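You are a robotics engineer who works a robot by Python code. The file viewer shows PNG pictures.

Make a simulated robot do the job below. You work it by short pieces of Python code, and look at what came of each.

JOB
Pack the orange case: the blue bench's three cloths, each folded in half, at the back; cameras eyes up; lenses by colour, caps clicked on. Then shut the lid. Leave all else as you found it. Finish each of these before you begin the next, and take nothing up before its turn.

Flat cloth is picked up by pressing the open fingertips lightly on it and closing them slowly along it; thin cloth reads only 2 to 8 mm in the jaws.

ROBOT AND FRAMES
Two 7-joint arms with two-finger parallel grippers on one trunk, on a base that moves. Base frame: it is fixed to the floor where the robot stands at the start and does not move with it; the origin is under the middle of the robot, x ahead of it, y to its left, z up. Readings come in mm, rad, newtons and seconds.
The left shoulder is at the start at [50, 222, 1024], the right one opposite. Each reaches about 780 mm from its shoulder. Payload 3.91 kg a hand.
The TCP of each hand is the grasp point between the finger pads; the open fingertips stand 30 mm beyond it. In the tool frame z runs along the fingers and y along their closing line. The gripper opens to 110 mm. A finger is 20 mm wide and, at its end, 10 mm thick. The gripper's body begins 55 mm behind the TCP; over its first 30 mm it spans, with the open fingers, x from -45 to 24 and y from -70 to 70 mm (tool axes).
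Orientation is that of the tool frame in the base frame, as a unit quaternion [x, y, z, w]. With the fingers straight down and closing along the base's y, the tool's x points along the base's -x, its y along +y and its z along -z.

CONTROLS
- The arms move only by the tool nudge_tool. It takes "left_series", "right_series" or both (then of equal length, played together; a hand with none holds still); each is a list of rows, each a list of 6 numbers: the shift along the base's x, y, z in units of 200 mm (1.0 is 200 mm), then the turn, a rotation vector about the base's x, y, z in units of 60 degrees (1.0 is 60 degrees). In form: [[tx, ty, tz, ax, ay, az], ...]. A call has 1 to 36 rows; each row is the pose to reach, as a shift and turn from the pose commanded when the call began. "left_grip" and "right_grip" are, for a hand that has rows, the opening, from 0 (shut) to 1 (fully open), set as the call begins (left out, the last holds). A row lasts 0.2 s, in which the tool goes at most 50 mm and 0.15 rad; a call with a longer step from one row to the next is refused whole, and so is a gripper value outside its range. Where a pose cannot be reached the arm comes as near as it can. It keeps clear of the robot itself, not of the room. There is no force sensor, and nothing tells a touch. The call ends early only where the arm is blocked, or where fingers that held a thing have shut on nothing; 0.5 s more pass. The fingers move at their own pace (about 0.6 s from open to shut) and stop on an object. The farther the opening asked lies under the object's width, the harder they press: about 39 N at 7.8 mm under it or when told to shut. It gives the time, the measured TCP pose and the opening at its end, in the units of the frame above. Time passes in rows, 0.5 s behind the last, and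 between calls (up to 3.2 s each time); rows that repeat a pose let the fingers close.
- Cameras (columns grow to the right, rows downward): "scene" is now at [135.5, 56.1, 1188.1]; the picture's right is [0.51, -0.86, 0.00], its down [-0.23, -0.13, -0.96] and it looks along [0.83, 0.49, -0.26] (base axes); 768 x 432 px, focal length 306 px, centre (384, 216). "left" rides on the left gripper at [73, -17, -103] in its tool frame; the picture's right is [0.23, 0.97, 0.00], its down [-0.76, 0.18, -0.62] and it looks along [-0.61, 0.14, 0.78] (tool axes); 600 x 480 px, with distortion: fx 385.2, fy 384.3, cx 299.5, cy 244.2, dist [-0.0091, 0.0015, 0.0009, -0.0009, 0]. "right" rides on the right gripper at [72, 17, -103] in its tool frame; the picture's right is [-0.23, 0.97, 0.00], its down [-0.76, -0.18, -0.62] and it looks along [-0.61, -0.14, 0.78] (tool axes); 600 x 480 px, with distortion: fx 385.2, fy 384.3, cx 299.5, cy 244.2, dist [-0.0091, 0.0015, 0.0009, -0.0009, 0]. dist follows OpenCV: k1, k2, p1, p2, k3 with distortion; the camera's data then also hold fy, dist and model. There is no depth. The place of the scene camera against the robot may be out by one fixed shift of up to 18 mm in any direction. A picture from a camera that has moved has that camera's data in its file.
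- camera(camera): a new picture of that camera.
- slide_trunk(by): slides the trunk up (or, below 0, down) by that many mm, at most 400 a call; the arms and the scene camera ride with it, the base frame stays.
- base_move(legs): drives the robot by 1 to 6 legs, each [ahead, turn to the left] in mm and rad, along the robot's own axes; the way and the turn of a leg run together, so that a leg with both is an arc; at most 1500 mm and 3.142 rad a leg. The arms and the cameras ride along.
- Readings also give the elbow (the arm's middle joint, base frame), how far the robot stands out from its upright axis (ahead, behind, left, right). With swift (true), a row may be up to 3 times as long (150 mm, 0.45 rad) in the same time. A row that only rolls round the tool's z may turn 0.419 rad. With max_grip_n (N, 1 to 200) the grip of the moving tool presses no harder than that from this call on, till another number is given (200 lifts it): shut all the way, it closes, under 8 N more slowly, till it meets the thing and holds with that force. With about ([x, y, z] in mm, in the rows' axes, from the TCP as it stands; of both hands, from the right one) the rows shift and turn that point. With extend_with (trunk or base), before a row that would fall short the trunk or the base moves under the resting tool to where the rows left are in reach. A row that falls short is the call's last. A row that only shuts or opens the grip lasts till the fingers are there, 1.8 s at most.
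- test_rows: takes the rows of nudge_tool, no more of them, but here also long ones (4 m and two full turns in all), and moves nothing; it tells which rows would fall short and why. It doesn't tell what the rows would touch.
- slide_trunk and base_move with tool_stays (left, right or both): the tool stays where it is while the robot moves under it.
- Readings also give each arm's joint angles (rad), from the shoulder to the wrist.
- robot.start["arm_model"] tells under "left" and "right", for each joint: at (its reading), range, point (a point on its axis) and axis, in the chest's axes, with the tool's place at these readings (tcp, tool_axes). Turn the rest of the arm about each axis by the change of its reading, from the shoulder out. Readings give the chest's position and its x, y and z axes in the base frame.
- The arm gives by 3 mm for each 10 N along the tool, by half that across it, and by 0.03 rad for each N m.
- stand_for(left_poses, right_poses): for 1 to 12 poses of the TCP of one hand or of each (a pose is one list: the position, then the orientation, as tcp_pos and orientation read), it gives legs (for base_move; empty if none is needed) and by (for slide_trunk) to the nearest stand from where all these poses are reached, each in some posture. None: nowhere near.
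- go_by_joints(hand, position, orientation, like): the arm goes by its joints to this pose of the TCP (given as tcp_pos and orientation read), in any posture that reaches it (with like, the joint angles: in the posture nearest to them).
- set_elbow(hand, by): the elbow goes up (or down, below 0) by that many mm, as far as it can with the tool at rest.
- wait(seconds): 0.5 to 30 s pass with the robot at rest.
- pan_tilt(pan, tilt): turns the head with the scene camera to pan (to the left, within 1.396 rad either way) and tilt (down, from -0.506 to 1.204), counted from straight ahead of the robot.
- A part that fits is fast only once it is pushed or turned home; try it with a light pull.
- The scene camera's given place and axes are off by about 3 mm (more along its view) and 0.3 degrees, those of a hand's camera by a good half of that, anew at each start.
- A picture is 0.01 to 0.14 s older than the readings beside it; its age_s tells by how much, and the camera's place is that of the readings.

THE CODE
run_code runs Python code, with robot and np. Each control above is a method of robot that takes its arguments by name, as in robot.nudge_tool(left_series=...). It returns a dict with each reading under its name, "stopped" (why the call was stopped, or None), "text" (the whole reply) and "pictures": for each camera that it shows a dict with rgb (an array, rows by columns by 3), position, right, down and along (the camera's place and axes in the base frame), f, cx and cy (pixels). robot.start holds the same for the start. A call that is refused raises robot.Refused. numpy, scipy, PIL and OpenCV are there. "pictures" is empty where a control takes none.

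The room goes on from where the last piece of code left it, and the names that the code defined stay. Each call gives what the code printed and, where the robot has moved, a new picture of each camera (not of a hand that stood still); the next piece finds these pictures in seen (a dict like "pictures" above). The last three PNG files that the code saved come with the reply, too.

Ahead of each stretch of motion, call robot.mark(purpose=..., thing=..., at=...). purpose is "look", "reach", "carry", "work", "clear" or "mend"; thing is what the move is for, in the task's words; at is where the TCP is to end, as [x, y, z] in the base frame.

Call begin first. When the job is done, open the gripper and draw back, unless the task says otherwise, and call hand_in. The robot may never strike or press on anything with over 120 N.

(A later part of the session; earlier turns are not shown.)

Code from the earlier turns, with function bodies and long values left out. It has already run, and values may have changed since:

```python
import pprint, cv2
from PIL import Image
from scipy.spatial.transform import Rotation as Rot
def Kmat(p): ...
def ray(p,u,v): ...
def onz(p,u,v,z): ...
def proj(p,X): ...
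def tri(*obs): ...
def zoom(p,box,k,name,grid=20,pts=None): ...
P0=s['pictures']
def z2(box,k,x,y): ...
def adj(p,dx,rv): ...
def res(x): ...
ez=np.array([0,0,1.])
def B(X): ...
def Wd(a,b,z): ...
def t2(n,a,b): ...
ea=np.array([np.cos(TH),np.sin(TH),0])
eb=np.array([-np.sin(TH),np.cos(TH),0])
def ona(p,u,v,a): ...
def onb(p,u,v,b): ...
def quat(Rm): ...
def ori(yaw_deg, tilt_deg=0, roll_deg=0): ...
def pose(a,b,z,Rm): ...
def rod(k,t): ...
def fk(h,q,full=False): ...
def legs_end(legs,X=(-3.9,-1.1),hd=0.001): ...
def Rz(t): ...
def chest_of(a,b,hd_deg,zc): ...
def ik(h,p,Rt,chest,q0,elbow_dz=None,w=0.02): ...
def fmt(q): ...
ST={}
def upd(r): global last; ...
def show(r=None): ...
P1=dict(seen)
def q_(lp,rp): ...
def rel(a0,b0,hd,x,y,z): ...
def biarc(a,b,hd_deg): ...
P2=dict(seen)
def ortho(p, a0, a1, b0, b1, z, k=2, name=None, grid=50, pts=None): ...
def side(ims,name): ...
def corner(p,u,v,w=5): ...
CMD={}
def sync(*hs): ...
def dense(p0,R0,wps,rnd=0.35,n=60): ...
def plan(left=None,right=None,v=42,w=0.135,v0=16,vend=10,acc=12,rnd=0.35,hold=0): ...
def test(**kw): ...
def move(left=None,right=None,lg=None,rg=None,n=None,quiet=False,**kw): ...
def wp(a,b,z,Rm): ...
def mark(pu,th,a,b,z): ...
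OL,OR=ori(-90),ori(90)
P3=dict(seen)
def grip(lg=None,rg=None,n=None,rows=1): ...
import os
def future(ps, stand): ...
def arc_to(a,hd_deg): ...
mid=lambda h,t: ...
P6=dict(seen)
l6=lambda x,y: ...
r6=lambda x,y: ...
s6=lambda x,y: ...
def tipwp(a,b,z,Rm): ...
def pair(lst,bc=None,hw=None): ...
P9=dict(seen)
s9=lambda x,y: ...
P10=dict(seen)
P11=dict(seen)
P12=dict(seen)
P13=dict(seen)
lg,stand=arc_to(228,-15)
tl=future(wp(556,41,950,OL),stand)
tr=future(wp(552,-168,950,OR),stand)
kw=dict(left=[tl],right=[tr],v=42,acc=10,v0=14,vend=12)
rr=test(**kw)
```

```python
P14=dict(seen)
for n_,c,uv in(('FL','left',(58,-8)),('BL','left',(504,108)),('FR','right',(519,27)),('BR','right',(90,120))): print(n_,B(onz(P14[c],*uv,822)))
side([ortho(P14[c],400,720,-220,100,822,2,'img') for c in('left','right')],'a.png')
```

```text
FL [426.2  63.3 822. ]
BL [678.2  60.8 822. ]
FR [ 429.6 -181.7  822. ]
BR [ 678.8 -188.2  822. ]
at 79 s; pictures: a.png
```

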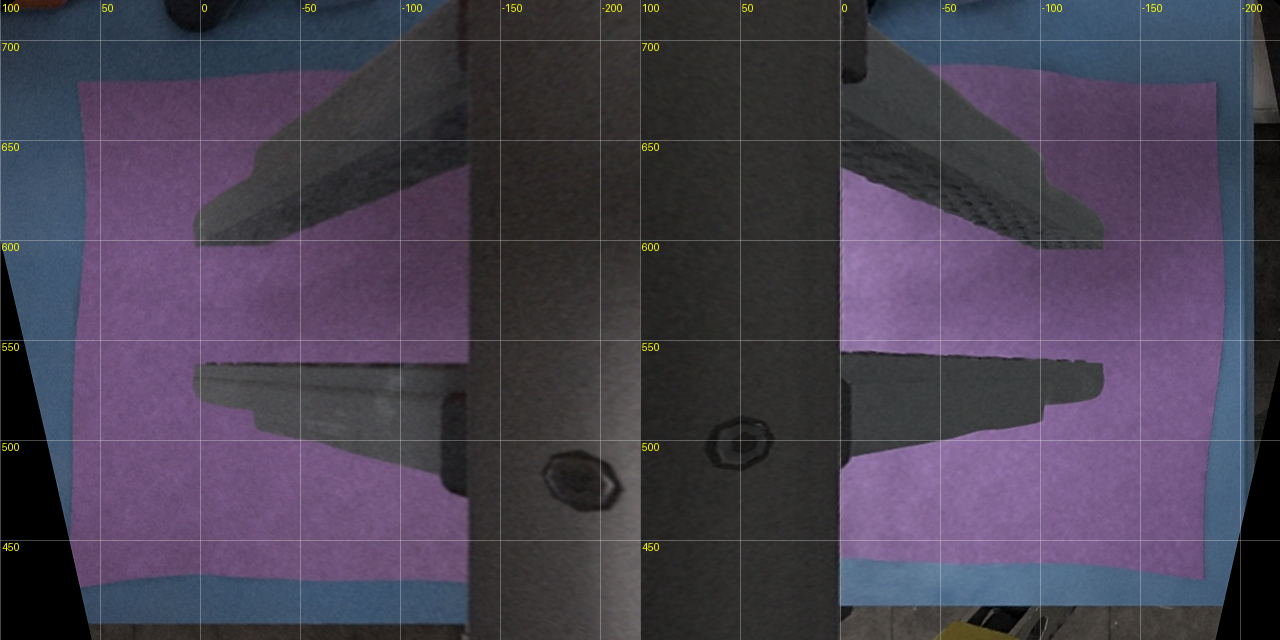

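```python
mark("reach","purple cloth",555,40.5,850)
move(left=[wp(555,40.5,858,OL),wp(555,40.5,849.5,OL)],right=[wp(553,-168.5,858,OR),wp(553,-168.5,849.7,OR)],v=28,acc=4,vend=3)
ez_=[(ST[h]['p']-CMD[h][0])[2] for h in('left','right')]
if min(ez_)>1.2:
    mark("work","purple cloth",555,40.5,850);grip(0,0,n=7)
```

```text
t 80.7 stopped None {"left joints allow a turn about the tool's z of": [3.142, -3.316], "right joints allow a turn about the tool's z of": [4.189, -1.92]}
  left [555.   40.5 851.3] z-axis [   0.5   -0.3 -100. ] y-axis [100.   -0.3   0.5] w 31.9 [ 1.13 -0.03 -1.55  1.44  1.13 -1.55  0.16]
  right [ 553.  -168.6  851.8] z-axis [   0.2    0.1 -100. ] y-axis [-100.     0.2   -0.2] w 31.8 [ 1.15  1.04 -1.49  1.77  1.30 -1.33 -1.08]
  base [228.7 226.9] -15.16 chest [ 224.2  224.8 1181.2] out [480.0, 290.0, 290.0, 530.0] head [-0.002, 0.799]
  err left [-0.  -0.   1.8] [-3.5 -5.3 -3.1] rows 7
  err right [ 0.  -0.1  2.1] [ 1.2 -1.6 -1.8] rows 7
t 83.8 stopped None {"left joints allow a turn about the tool's z of": [3.142, -3.316], "right joints allow a turn about the tool's z of": [4.189, -1.92]}
  left [554.2  39.9 851.2] z-axis [   0.5   -0.6 -100. ] y-axis [100.   -0.    0.5] w 1.7 [ 1.13 -0.03 -1.55  1.45  1.12 -1.55  0.17]
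  right [ 553.2 -167.9  852. ] z-axis [   0.9    0.2 -100. ] y-axis [-100.     0.    -0.9] w 2.1 [ 1.15  1.04 -1.49  1.77  1.30 -1.33 -1.08]
  base [228.8 226.9] -15.16 chest [ 224.4  224.6 1180.9] out [480.0, 290.0, 290.0, 530.0] head [-0.002, 0.799]
  err left [-0.8 -0.6  1.7]
  err right [0.2 0.6 2.3]
at 84 s; pictures: scene, right, left
```

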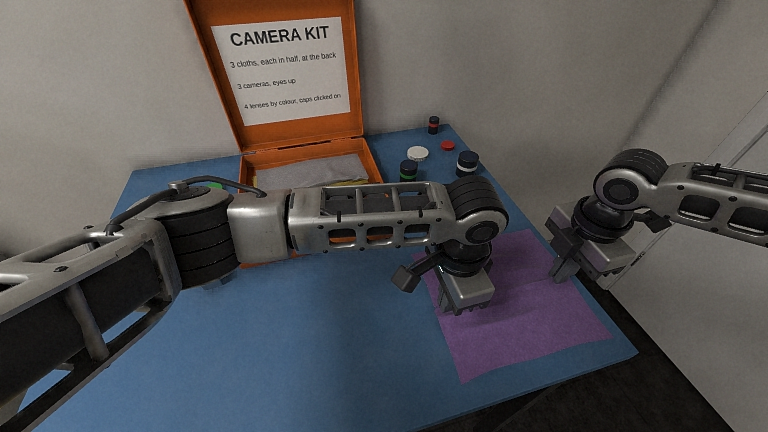

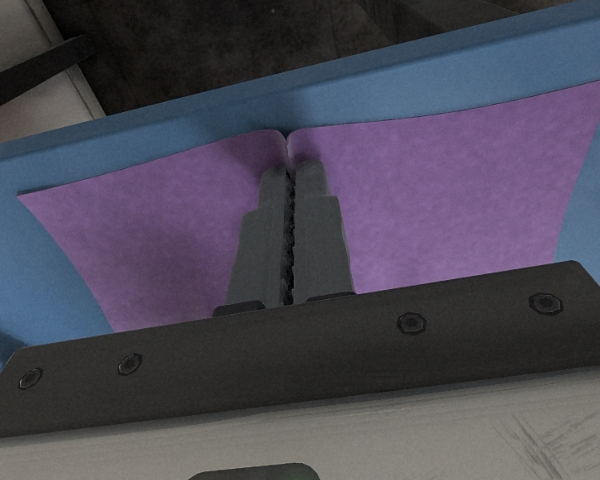

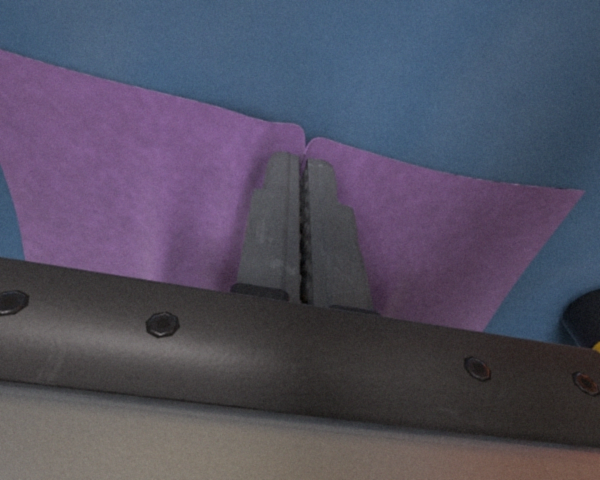

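```python
lg,stand=arc_to(289.5,0);print(lg,stand)
BC=218;HW=104.5
tl=future(wp(730,BC+HW,1048,ori(-90,20)),stand);tr=future(wp(730,BC-HW,1048,ori(90,20)),stand);print(B(tl[0]),B(tr[0]))
kw=dict(left=[wp(555,40.5,1010,OL),tl],right=[wp(553,-168.5,1010,OR),tr],v=30,acc=6,v0=7,vend=10,rnd=0.3)
rr=test(**kw)
mark("carry","purple cloth",730,322,1048)
if 'every row is in reach' in rr['text']:
    move(lg=0,rg=0,n=20,**kw)
    if min(ST['left']['w'],ST['right']['w'])>1:
        upd(robot.base_move(legs=lg));show();sync()
```

```text
[[61.433729730964025, 0.2646194490192345]] (np.float64(289.5), np.float64(218.77940944008148), 0)
[ 681.1  211.8 1048. ] [ 626.4   10.  1048. ]
15 rows: every row is in reach
t 87.3 stopped None {"left joints allow a turn about the tool's z of": [2.793, -3.316], "right joints allow a turn about the tool's z of": [3.316, -2.793]}
  left [ 680.8  211.5 1048.1] z-axis [ 33.2  -9.4 -93.8] y-axis [ 90.5 -24.7  34.5] w 1.4 [ 1.55  0.64 -1.40  2.00  1.28 -1.64 -0.24]
  right [ 626.5   10.4 1048.2] z-axis [ 32.9  -9.1 -94. ] y-axis [-90.8  24.4 -34.1] w 2.0 [ 1.53  0.60 -1.37  1.98  1.26 -1.67 -0.24]
  base [228.7 226.9] -15.16 chest [ 224.6  224.2 1182.6] out [480.0, 290.0, 450.0, 440.0] head [-0.002, 0.799]
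  err left [-0.3 -0.2  0.1] [-3.7 -2.7 -3.1] rows 15
  err right [0.1 0.4 0.2] [-2.   1.4  1.3] rows 15
t 89.3 stopped None {}
  left [ 727.9  322.  1048.4] z-axis [ 34.3  -0.1 -93.9] y-axis [93.9 -0.5 34.3] w 1.4 [ 1.55  0.63 -1.40  2.00  1.28 -1.65 -0.24]
  right [ 727.8  113.6 1048. ] z-axis [ 34.2  -0.1 -94. ] y-axis [-94.    0.1 -34.2] w 2.0 [ 1.53  0.60 -1.37  1.99  1.26 -1.67 -0.24]
  base [279.5 216.7] -0.32 chest [ 284.4  216.5 1182.6] out [480.0, 290.0, 440.0, 440.0] head [-0.002, 0.799]
at 90 s; pictures: scene, right, left
```

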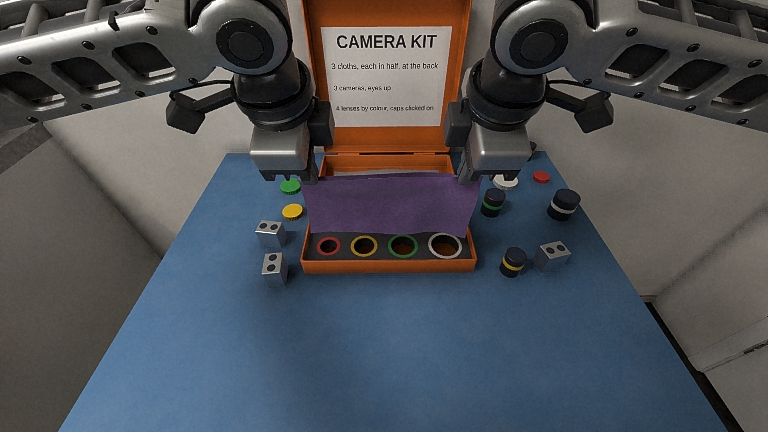

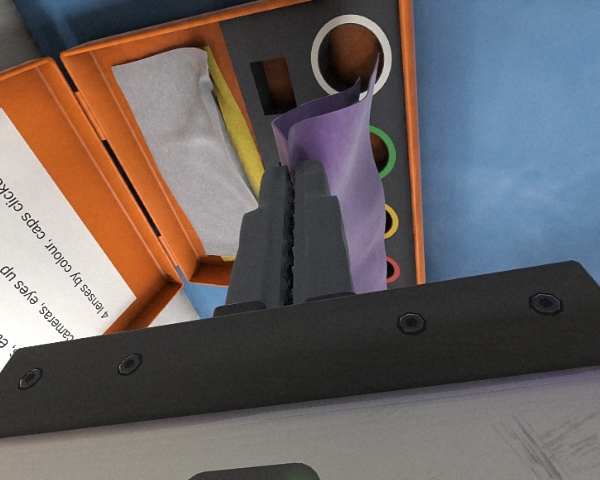

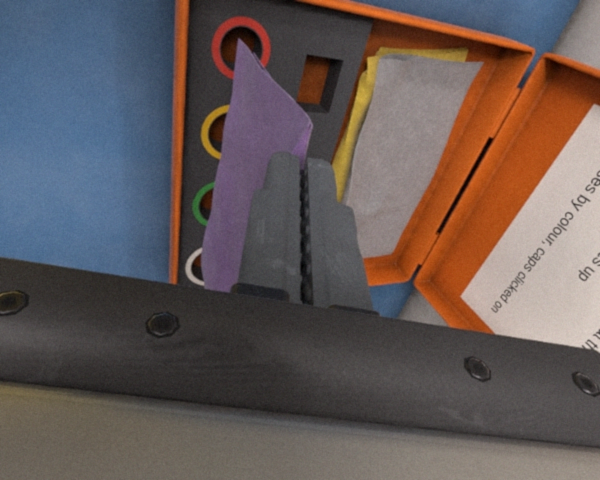

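```python
P15=dict(seen)
d1=B(onz(P15['left'],343,57.5,851));d2=B(onz(P15['right'],248.5,62,851));print(d1,d2)
if abs(d1[0]-835.6)<5 and abs(d1[1]-329.4)<5 and abs(d2[0]-840.4)<5:
    kw=pair([(950,1003,36),(1005,952,36)]);kw.update(v=32,acc=6,v0=12,vend=8)
    rr=test(**kw)
    mark("carry","purple cloth",988,322,976)
    if 'every row is in reach' in rr['text']: move(**kw)
```

```text
[835.5 331.  851. ] [840.9 105.4 851. ]
12 rows: every row is in reach
t 93.4 stopped None {"left joints allow a turn about the tool's z of": [2.094, -4.363], "right joints allow a turn about the tool's z of": [4.363, -2.094]}
  left [987.6 322.5 976.3] z-axis [ 58.5  -0.2 -81.1] y-axis [81.1 -0.1 58.5] w 1.4 [ 1.43  0.18 -1.46  0.80  1.01 -1.04 -0.84]
  right [987.9 114.1 976.3] z-axis [ 58.6   0.2 -81.1] y-axis [-81.1  -0.2 -58.6] w 2.0 [ 1.42  0.15 -1.42  0.76  0.99 -1.04 -0.87]
  base [279.7 216.7] -0.32 chest [ 284.6  216.5 1181.4] out [730.0, 290.0, 320.0, 310.0] head [-0.002, 0.799]
  err left [ 0.2 -0.   0. ] [-1.   3.4 -2.2] rows 12
  err right [0.6 0.6 0. ] [0.3 2.8 2.9] rows 12
at 94 s; pictures: scene, right, left
```

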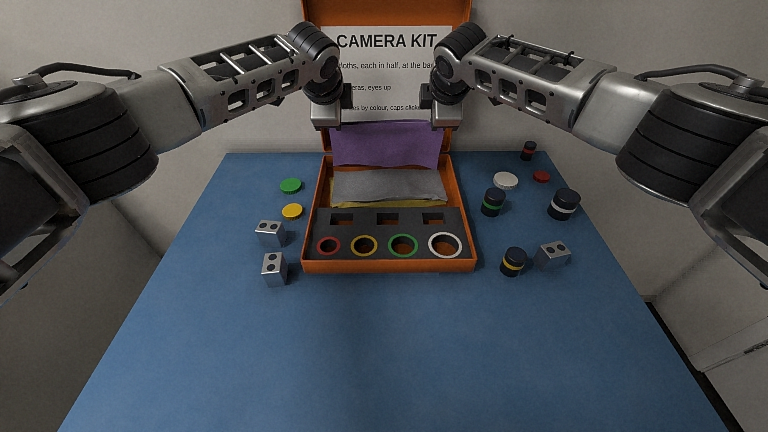

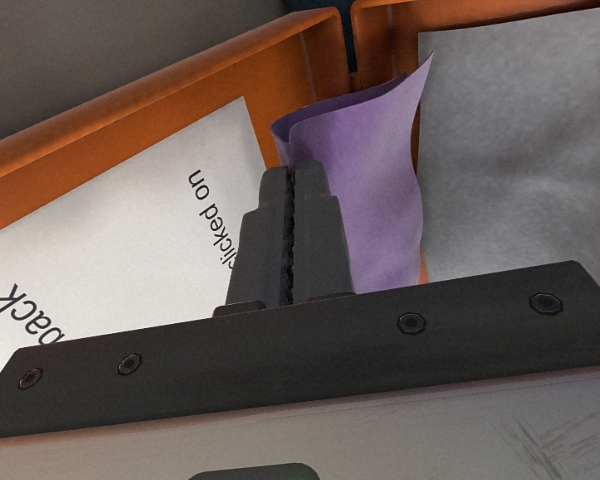

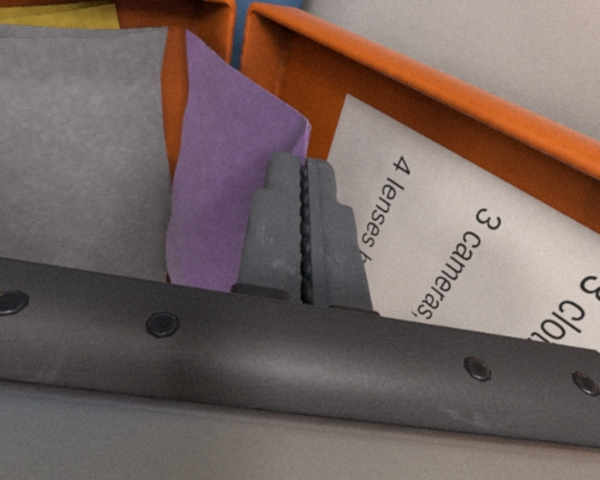

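```python
kw=pair([(1002,940,36),(982,930,35),(958,909,34),(923,875,32),(891,848,30)]);kw.update(v=12,acc=4,v0=7,vend=5,w=0.05,rnd=0.5)
mark("carry","purple cloth",876,322,874)
move(**kw)
```

```text
t 97.2 stopped None {"left joints allow a turn about the tool's z of": [2.793, -4.538], "right joints allow a turn about the tool's z of": [4.538, -2.793]}
  left [875.9 322.6 873.7] z-axis [ 50.3  -0.2 -86.4] y-axis [86.4 -0.  50.3] w 1.4 [ 1.25  0.43 -1.57  1.35  0.84 -1.11 -0.46]
  right [876.7 114.1 874. ] z-axis [ 50.2   0.3 -86.5] y-axis [-86.5  -0.1 -50.2] w 2.0 [ 1.23  0.40 -1.53  1.33  0.82 -1.12 -0.48]
  base [279.7 216.7] -0.32 chest [ 284.6  216.6 1183.4] out [620.0, 290.0, 390.0, 380.0] head [-0.002, 0.799]
  err left [-0.1  0.1 -0.3] [-1.6 -3.5 -1.1] rows 14
  err right [0.7 0.6 0. ] [ 1.9 -2.5  2.7] rows 14
at 97 s; pictures: scene, right, left
```

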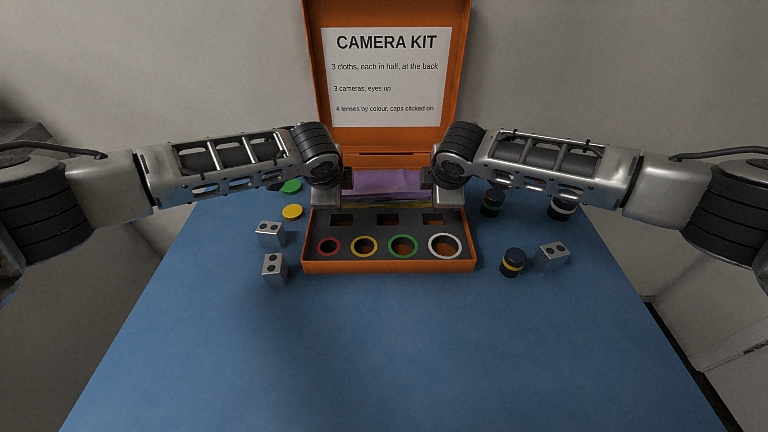

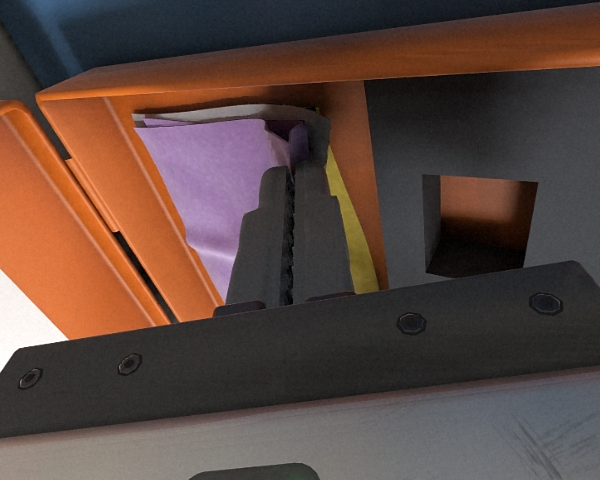

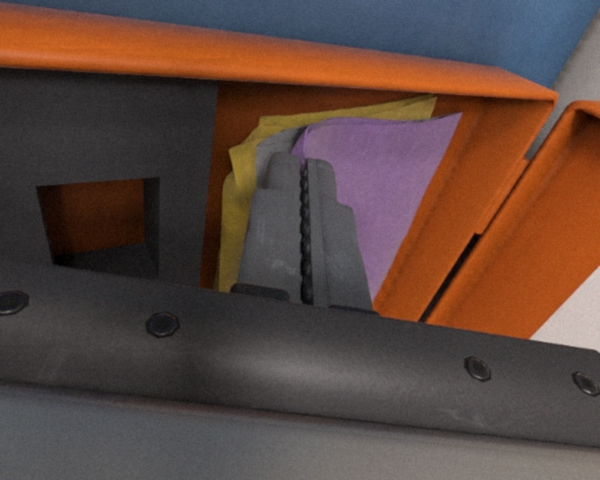

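```python
mark("clear","purple cloth",806,322,990)
grip(16,16,n=20)
kw=pair([(880,864,30),(858,908,26),(815,960,18)]);kw.update(v=30,acc=5,v0=5,vend=14)
move(**kw)
```

```text
t 97.8 stopped None {"left joints allow a turn about the tool's z of": [2.793, -4.538], "right joints allow a turn about the tool's z of": [4.538, -2.793]}
  left [875.9 323.1 873.5] z-axis [ 50.2  -0.3 -86.5] y-axis [86.5  0.  50.2] w 16.4 [ 1.25  0.43 -1.57  1.35  0.84 -1.11 -0.46]
  right [876.6 112.6 873.8] z-axis [ 50.2   0.3 -86.5] y-axis [-86.5  -0.1 -50.2] w 16.0 [ 1.23  0.40 -1.53  1.33  0.82 -1.12 -0.49]
  base [279.7 216.7] -0.32 chest [ 284.6  216.5 1183.4] out [620.0, 290.0, 390.0, 380.0] head [-0.002, 0.799]
  err left [-0.1  0.6 -0.5]
  err right [ 0.6 -0.9 -0.2]
t 99.9 stopped None {"left joints allow a turn about the tool's z of": [2.618, -3.84], "right joints allow a turn about the tool's z of": [3.84, -2.618]}
  left [806.3 323.2 988.8] z-axis [ 30.7  -0.5 -95.2] y-axis [95.2 -0.3 30.8] w 16.4 [ 1.46  0.54 -1.46  1.64  1.20 -1.49 -0.46]
  right [806.4 113.6 989.2] z-axis [ 31.   -0.2 -95.1] y-axis [-95.1   0.3 -31. ] w 16.0 [ 1.43  0.50 -1.42  1.63  1.17 -1.52 -0.47]
  base [279.7 216.7] -0.32 chest [ 284.7  216.6 1182.3] out [560.0, 290.0, 420.0, 410.0] head [-0.002, 0.799]
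  err left [0.6 0.7 0.3] [-3.5  1.6 -3.8] rows 8
  err right [0.7 0.1 0.7] [-1.1 -1.5 -3.4] rows 8
at 100 s; pictures: scene, right, left
```

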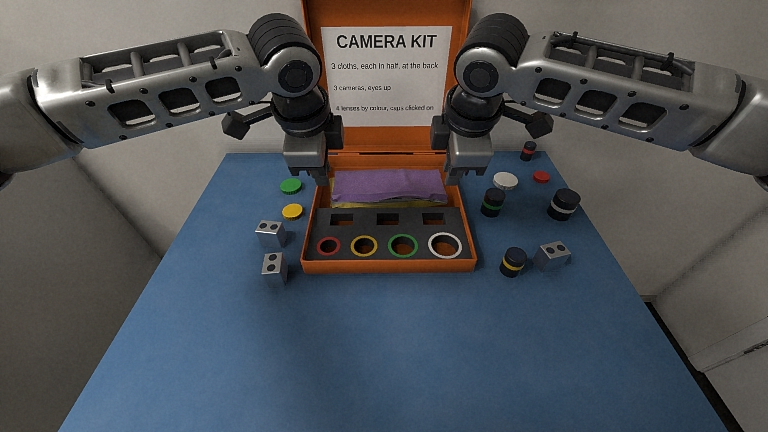

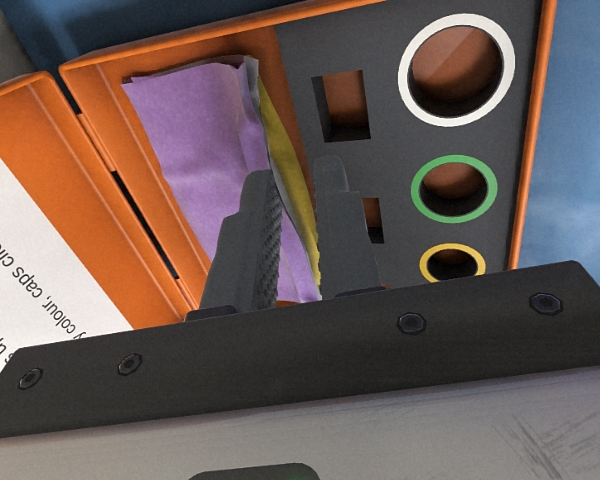

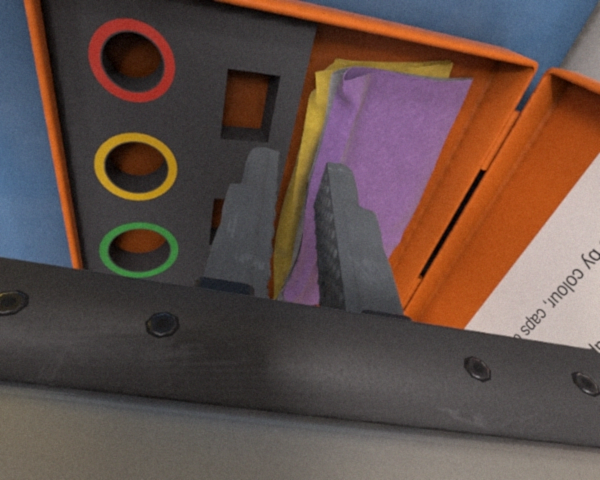

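```python
P16=dict(seen)
zoom(P16['left'],(270,40,490,210),4,'a.png');zoom(P16['right'],(110,40,330,210),4,'b.png')
side([Image.open('a.png'),Image.open('b.png')],'c.png');os.remove('a.png');os.remove('b.png')
ims=[ortho(P16[c],710,870,60,375,851,3,'img',grid=20) for c in('left','right')]
o=Image.new('RGB',(ims[0].width,ims[0].height*2));o.paste(ims[0],(0,0));o.paste(ims[1],(0,ims[0].height));o.save('d.png')
zoom(P16['scene'],(240,130,600,300),4,'e.png')
```

```text
at 100 s; pictures: c.png, d.png, e.png
```

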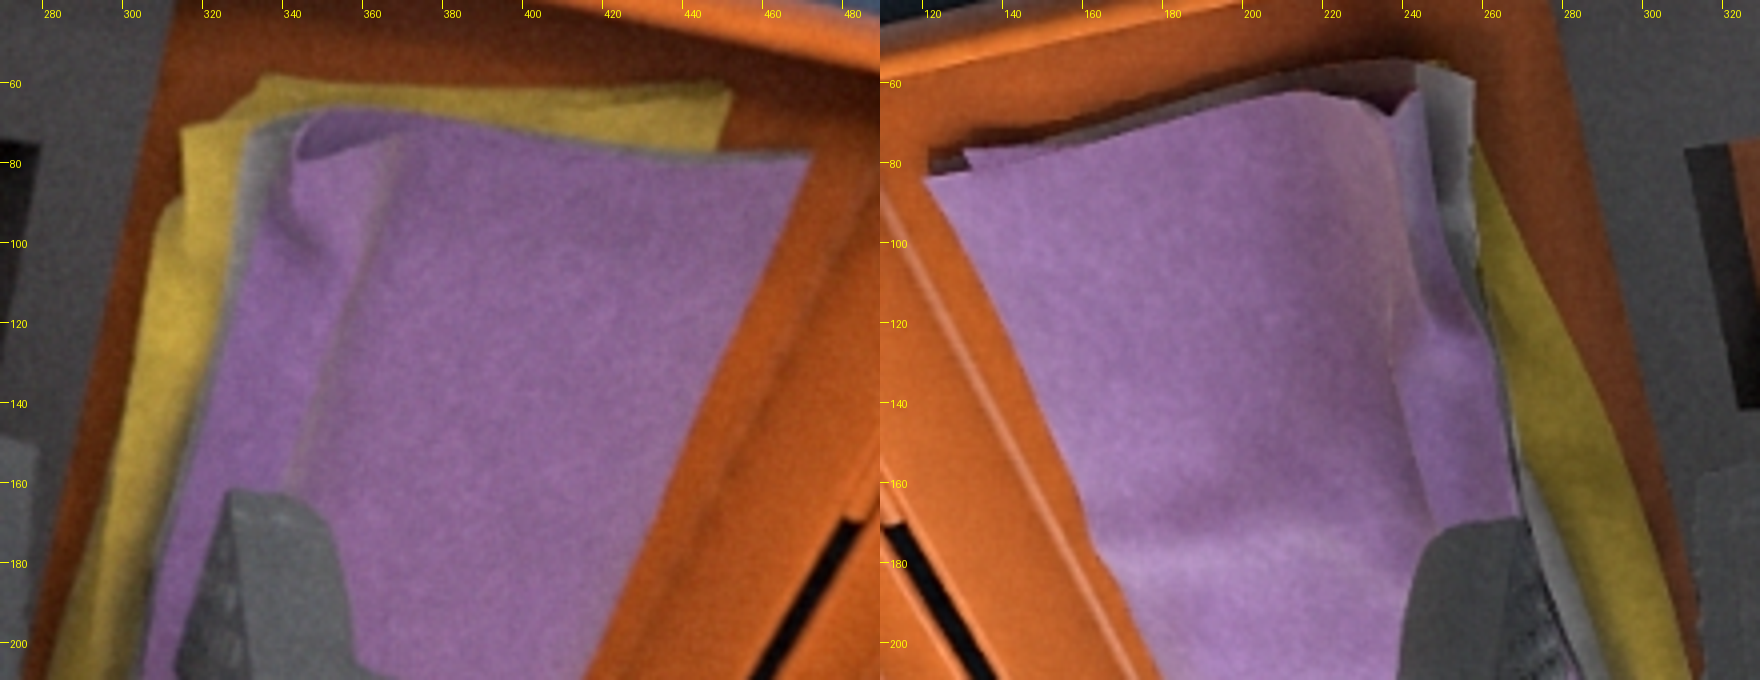

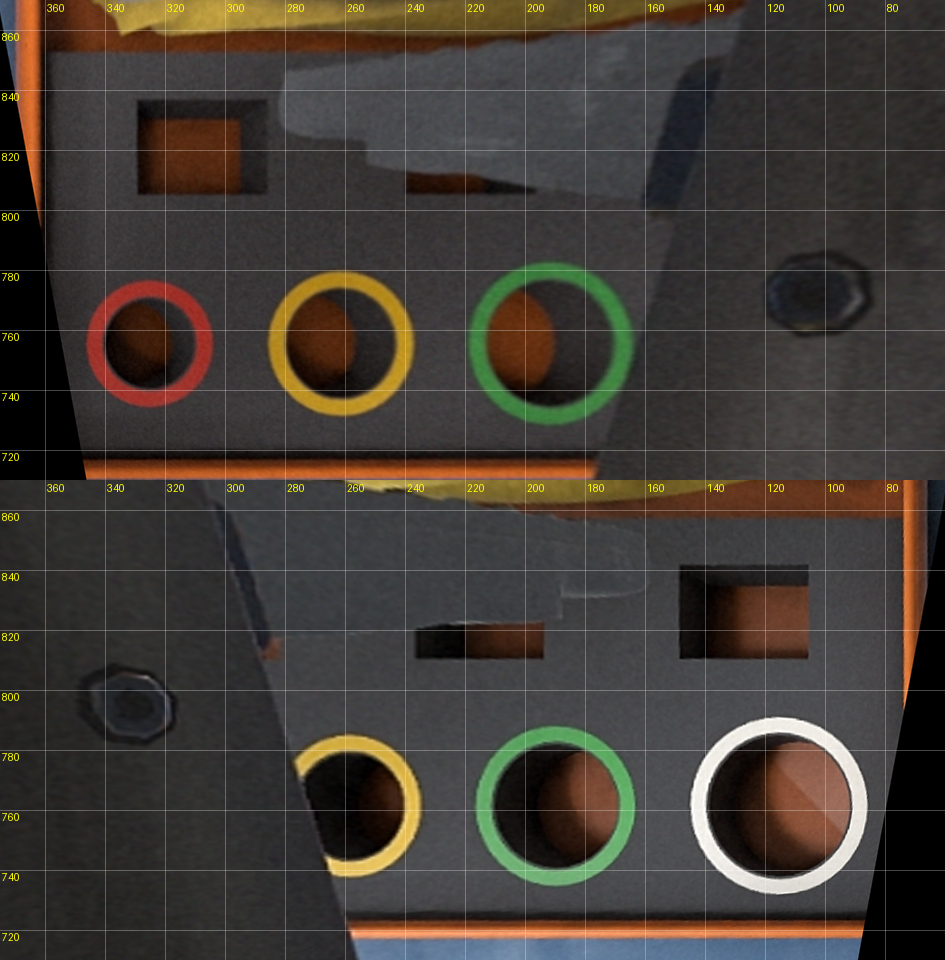

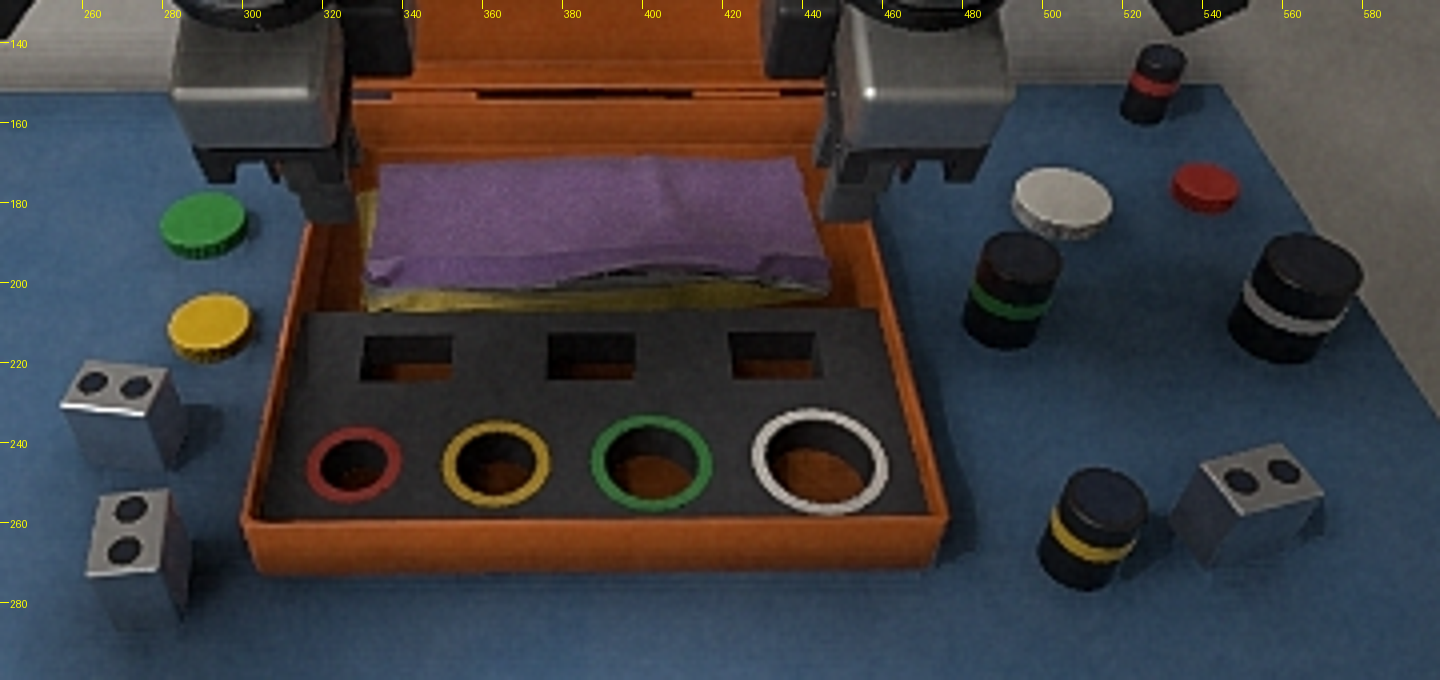

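```python
def toolcam(h):
    # nominal mount from the start reading
    p=P0[h];Rt=Rot.from_quat(robot.start[h+'_orientation']).as_matrix();t=np.array(robot.start[h+'_tcp_pos'])
    q=dict(p);q['position']=Rt.T@(p['position']-t)
    for a in('right','down','along'): q[a]=Rt.T@p[a]
    return q
TC={h:toolcam(h) for h in('left','right')}
for h in TC: print(h,TC[h]['position'],[(TC[h][a]*1000).round() for a in('right','down','along')])
ims=[]
for h,pic in(('left',P2['left']),('right',P2['right'])):
    for sy in(-1,1):
        pts=proj(TC[h],[[10,55*sy,30],[-10,55*sy,30]]);c=pts.mean(0).astype(int)
        box=(int(c[0])-40,int(c[1])-45,int(c[0])+40,int(c[1])+45);print(h,sy,box,pts)
        pp=dict(pic);pp['rgb']=(255*(pic['rgb']/255.)**0.7).astype(np.uint8)
        zoom(pp,box,6,'t.png',grid=10,pts=pts);ims.append(Image.open('t.png').copy())
os.remove('t.png');side(ims,'a.png')
```

```text
left [  72.2  -17.3 -103.7] [array([228., 974.,   0.]), array([-762.,  178., -623.]), array([-606.,  142.,  782.])]
right [  72.5   16.6 -102.5] [array([-227.,  974.,    1.]), array([-763., -177., -622.]), array([-606., -142.,  783.])]
left -1 (116, 104, 196, 194) [[156.6 125.1]
 [156.4 173.9]]
left 1 (390, 161, 470, 251) [[441.1 186.6]
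 [420.1 226.3]]
right -1 (129, 163, 209, 253) [[158.9 188.4]
 [179.9 228.2]]
right 1 (405, 106, 485, 196) [[445.2 127.4]
 [445.2 176.3]]
at 100 s; pictures: a.png
```

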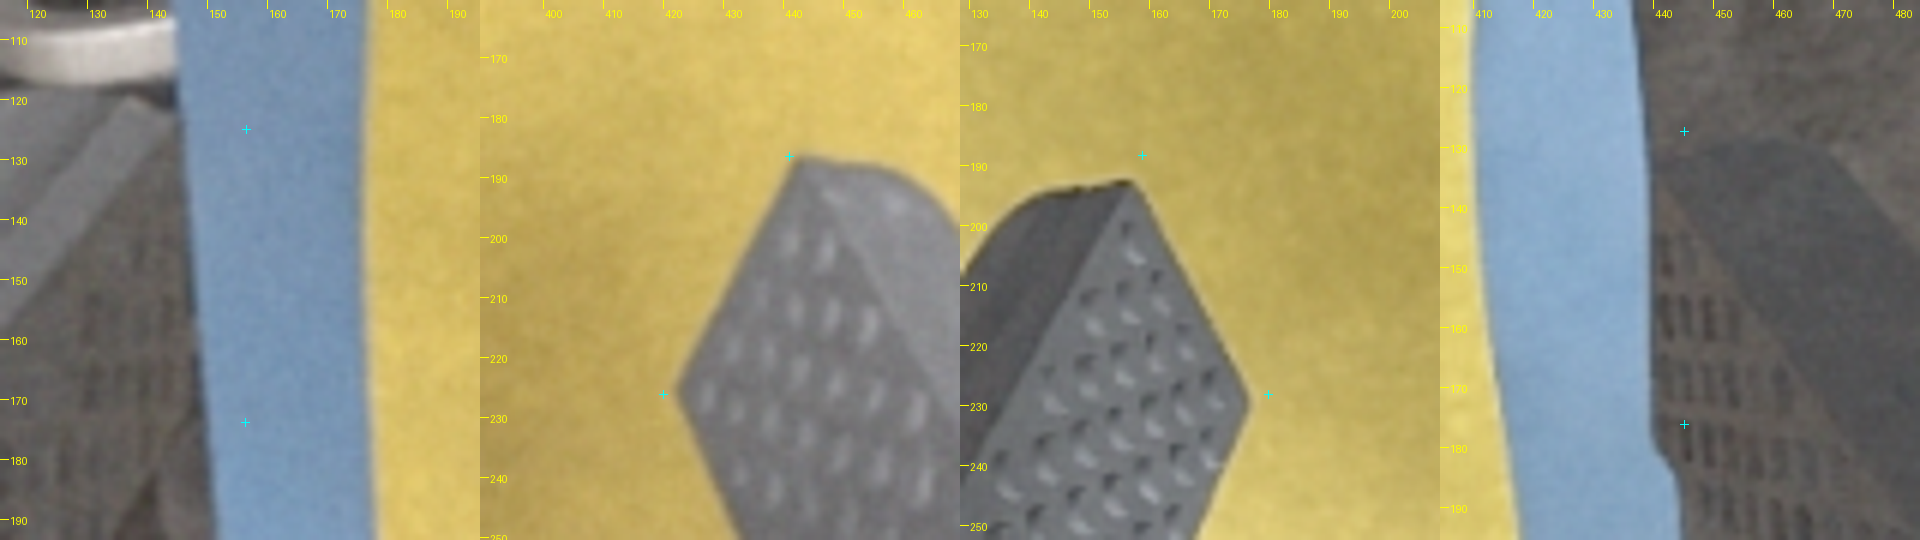

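```python
def fingerzoom(lst,name):
    ims=[]
    for h,pic,sy,w in lst:
        pts=proj(TC[h],[[10,w/2*sy,30],[-10,w/2*sy,30]]);c=pts.mean(0).astype(int)
        box=(int(c[0])-35,int(c[1])-40,int(c[0])+35,int(c[1])+40);print(h,sy,w,box,pts.ravel())
        pp=dict(pic);pp['rgb']=(255*(pic['rgb']/255.)**0.7).astype(np.uint8)
        zoom(pp,box,7,'t.png',grid=10,pts=pts);ims.append(Image.open('t.png').copy())
    os.remove('t.png');side(ims,name)
fingerzoom([('left',P0['left'],-1,110),('left',P2['left'],1,110),('right',P2['right'],-1,110),('right',P0['right'],1,110)],'a.png')
fingerzoom([('left',P3['left'],-1,50),('left',P3['left'],1,50),('right',P3['right'],-1,50),('right',P3['right'],1,50)],'b.png')
```

```text
left -1 110 (121, 109, 191, 189) [156.6 125.1 156.4 173.9]
left 1 110 (395, 166, 465, 246) [441.1 186.6 420.1 226.3]
right -1 110 (134, 168, 204, 248) [158.9 188.4 179.9 228.2]
right 1 110 (410, 111, 480, 191) [445.2 127.4 445.2 176.3]
left -1 50 (202, 126, 272, 206) [240.4 143.1 233.6 189.1]
left 1 50 (326, 151, 396, 231) [369.5 171.  353.4 212.9]
right -1 50 (204, 153, 274, 233) [231.1 172.9 247.2 215. ]
right 1 50 (329, 128, 399, 208) [361.1 145.2 367.7 191.4]
at 100 s; pictures: a.png, b.png
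```

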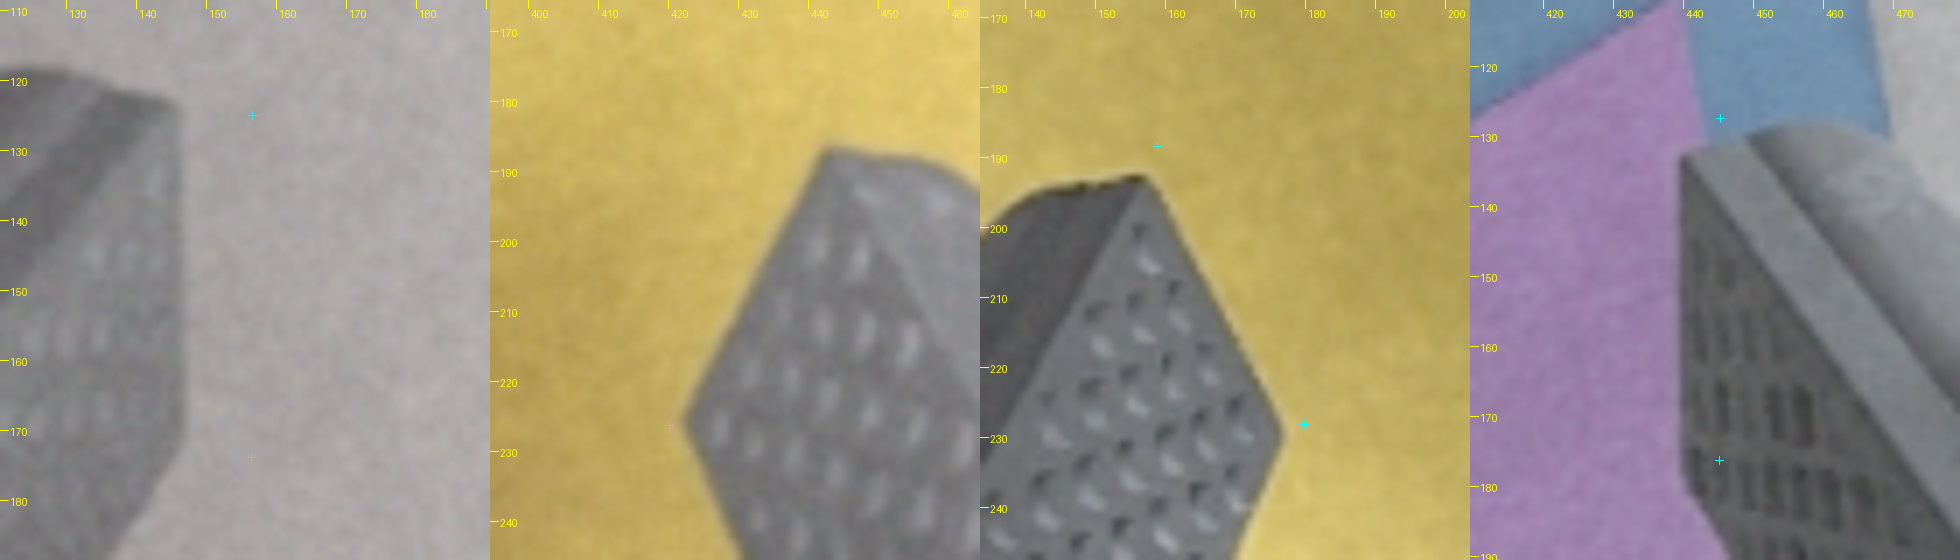

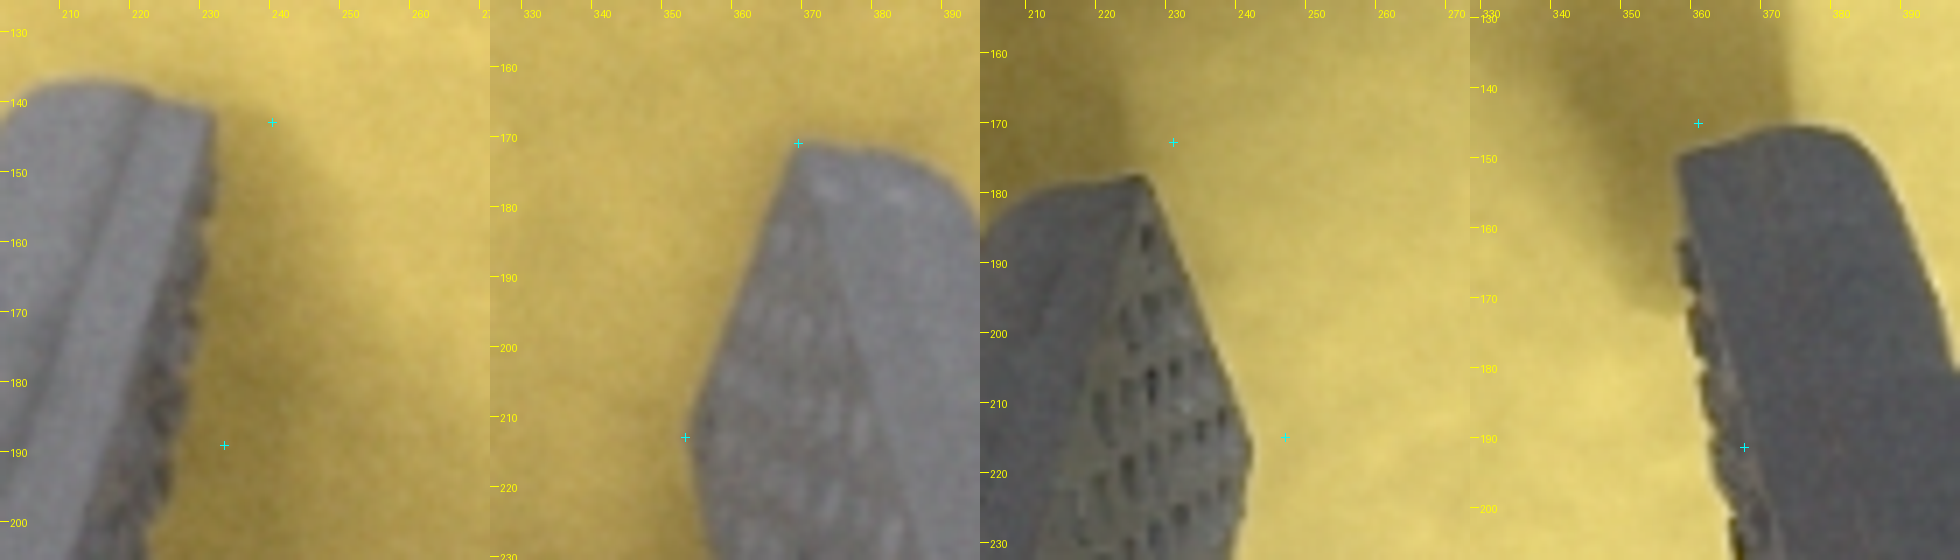

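```python
from scipy.ndimage import map_coordinates, gaussian_filter
def orth3(r_,d_,a_):
    u,_,vt=np.linalg.svd(np.array([r_,d_,a_]).T);M=u@vt;return M[:,0],M[:,1],M[:,2]
for h,sg,pos in(('left',1,(72.6,-17,-103.2)),('right',-1,(72.4,17,-102.9))):
    TC[h]['position']=np.array(pos);TC[h]['right'],TC[h]['down'],TC[h]['along']=orth3([.2275*sg,.974,0],[-.762,.1775*sg,-.6225],[-.606,.142*sg,.7825])
FING=[('left',110,-1,1,z2((121,109),7,181,102)),('left',110,-1,-1,z2((121,109),7,186,447)),('left',110,1,1,z2((395,166),7,332,147)),('left',110,1,-1,z2((395,166),7,191,423)),
('right',110,-1,1,z2((134,168),7,166,174)),('right',110,-1,-1,z2((134,168),7,305,435)),('right',110,1,1,z2((410,111),7,210,156)),('right',110,1,-1,z2((410,111),7,211,482)),
('left',50,-1,1,z2((202,126),7,217,112)),('left',50,1,1,z2((326,151),7,307,140)),('left',50,1,-1,z2((326,151),7,198,438)),
('right',50,-1,1,z2((204,153),7,165,173)),('right',50,-1,-1,z2((204,153),7,273,455)),('right',50,1,1,z2((329,128),7,204,156))]
RING0={'red':(758.5,325,21),'yellow':(758.5,260,24),'green':(758.5,191,27),'white':(758.5,115.5,29.7)}
def cscore(im,c):
    f=im.astype(np.float32);R_,G_,B_=f[...,0],f[...,1],f[...,2];s_=R_+G_+B_+30
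    if c=='red': return np.clip((R_-1.0*G_-2.5*np.abs(G_-B_))/s_*3,0,1)
    if c=='yellow': return np.clip((G_-B_-1.0*np.abs(R_-G_*1.22))/s_*5,0,1)
    if c=='green': return np.clip((G_-np.maximum(R_,B_))/s_*7,0,1)
    if c=='white': return np.clip((f.min(-1)-110)/50,0,1)
def samp(p,X):
    uv=proj(p,X.reshape(-1,3)).reshape(-1,2);im=p['rgb'].astype(np.float32)
    out=np.stack([map_coordinates(im[...,k],[uv[:,1],uv[:,0]],order=1,cval=np.nan) for k in range(3)],-1);return out.reshape(X.shape[:-1]+(3,))
def ring_edges(p,c,z=851.,srch=9):
    a,b,r_=RING0[c];k=3;m=r_+srch+4
    if (Wd(a,b,z)-p['position'])@p['along']<50: return None
    sc=cscore(ortho(p,a-m,a+m,b-m,b+m,z,k),c)
    n=int((r_+3)*k);yy,xx=np.mgrid[-n:n+1,-n:n+1]/k;rr=np.hypot(xx,yy)
    T=((rr<r_)&(rr>r_-5)).astype(np.float32);T2=((rr>r_)&(rr<r_+3)).astype(np.float32)
    M=cv2.matchTemplate(sc.astype(np.float32),T/T.sum()-T2/T2.sum(),cv2.TM_CCORR);i,j=np.unravel_index(M.argmax(),M.shape)
    if M.max()<0.3: return None
    ca,cb=a+m-(i+n+.5)/k,b+m-(j+n+.5)/k
    th=np.linspace(0,2*np.pi,48,endpoint=False);ro=np.linspace(r_-2.6,r_+3,29)
    X=(ca+np.cos(th)[:,None]*ro)[...,None]*ea+(cb+np.sin(th)[:,None]*ro)[...,None]*eb+z*ez
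    V=samp(p,X);pts=[];outm=np.nanmedian(V[:,-1],0)
    for t in range(48):
        v=V[t]
        if np.isnan(v).any() or cscore(v[0][None,None],c)[0,0]<0.3 or np.abs(v[-1]-outm).max()>22: continue
        d=v[0]-v[-1];g=(v-v[-1])@d/(d@d);ii=np.where(g>.5)[0].max()
        if ii>=28: continue
        f_=(g[ii]-.5)/(g[ii]-g[ii+1]);pts.append(proj(p,X[t,ii]*(1-f_)+X[t,ii+1]*f_))
    return np.array(pts) if len(pts)>=16 else None
PICS={}
for nm,PP,stn in(('0',P0,'A'),('6',P6,'C'),('9',P9,'C'),('10',P10,'C'),('11',P11,'C'),('12',P12,'C'),('13',P13,'C'),('15',P15,'E'),('16',P16,'E'),('1',P1,'A'),('2',P2,'B'),('3',P3,'B'),('14',P14,'D')):
    for h in('left','right'):
        if h in PP and not(nm=='10' and h=='right'): PICS[nm+h[0]]=(PP[h],h,stn)
RE={}
for key,(p,h,stn) in PICS.items():
    if key[:-1] in('1','2','3','14'): continue
    for c in RING0:
        e=ring_edges(p,c)
        if e is not None: RE[key,c]=e
print({k:len(v) for k,v in RE.items()})
```

```text
{('0l', 'red'): 39, ('0l', 'yellow'): 33, ('0l', 'green'): 41, ('0l', 'white'): 37, ('6l', 'red'): 33, ('6r', 'white'): 37, ('9l', 'red'): 48, ('9l', 'yellow'): 48, ('9l', 'green'): 48, ('9r', 'yellow'): 38, ('9r', 'green'): 48, ('9r', 'white'): 48, ('10l', 'red'): 48, ('10l', 'yellow'): 48, ('10l', 'green'): 24, ('11l', 'yellow'): 27, ('11r', 'green'): 28, ('12l', 'red'): 48, ('12l', 'yellow'): 48, ('12l', 'green'): 26, ('12r', 'green'): 48, ('12r', 'white'): 43, ('13l', 'red'): 48, ('13l', 'yellow'): 48, ('13l', 'green'): 48, ('13r', 'yellow'): 33, ('13r', 'green'): 48, ('13r', 'white'): 48, ('15l', 'red'): 38, ('15r', 'white'): 36, ('16l', 'red'): 48, ('16l', 'yellow'): 48, ('16l', 'green'): 48, ('16r', 'yellow'): 34, ('16r', 'green'): 48, ('16r', 'white'): 48}
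at 100 s; pictures: none, as the robot has not moved
```

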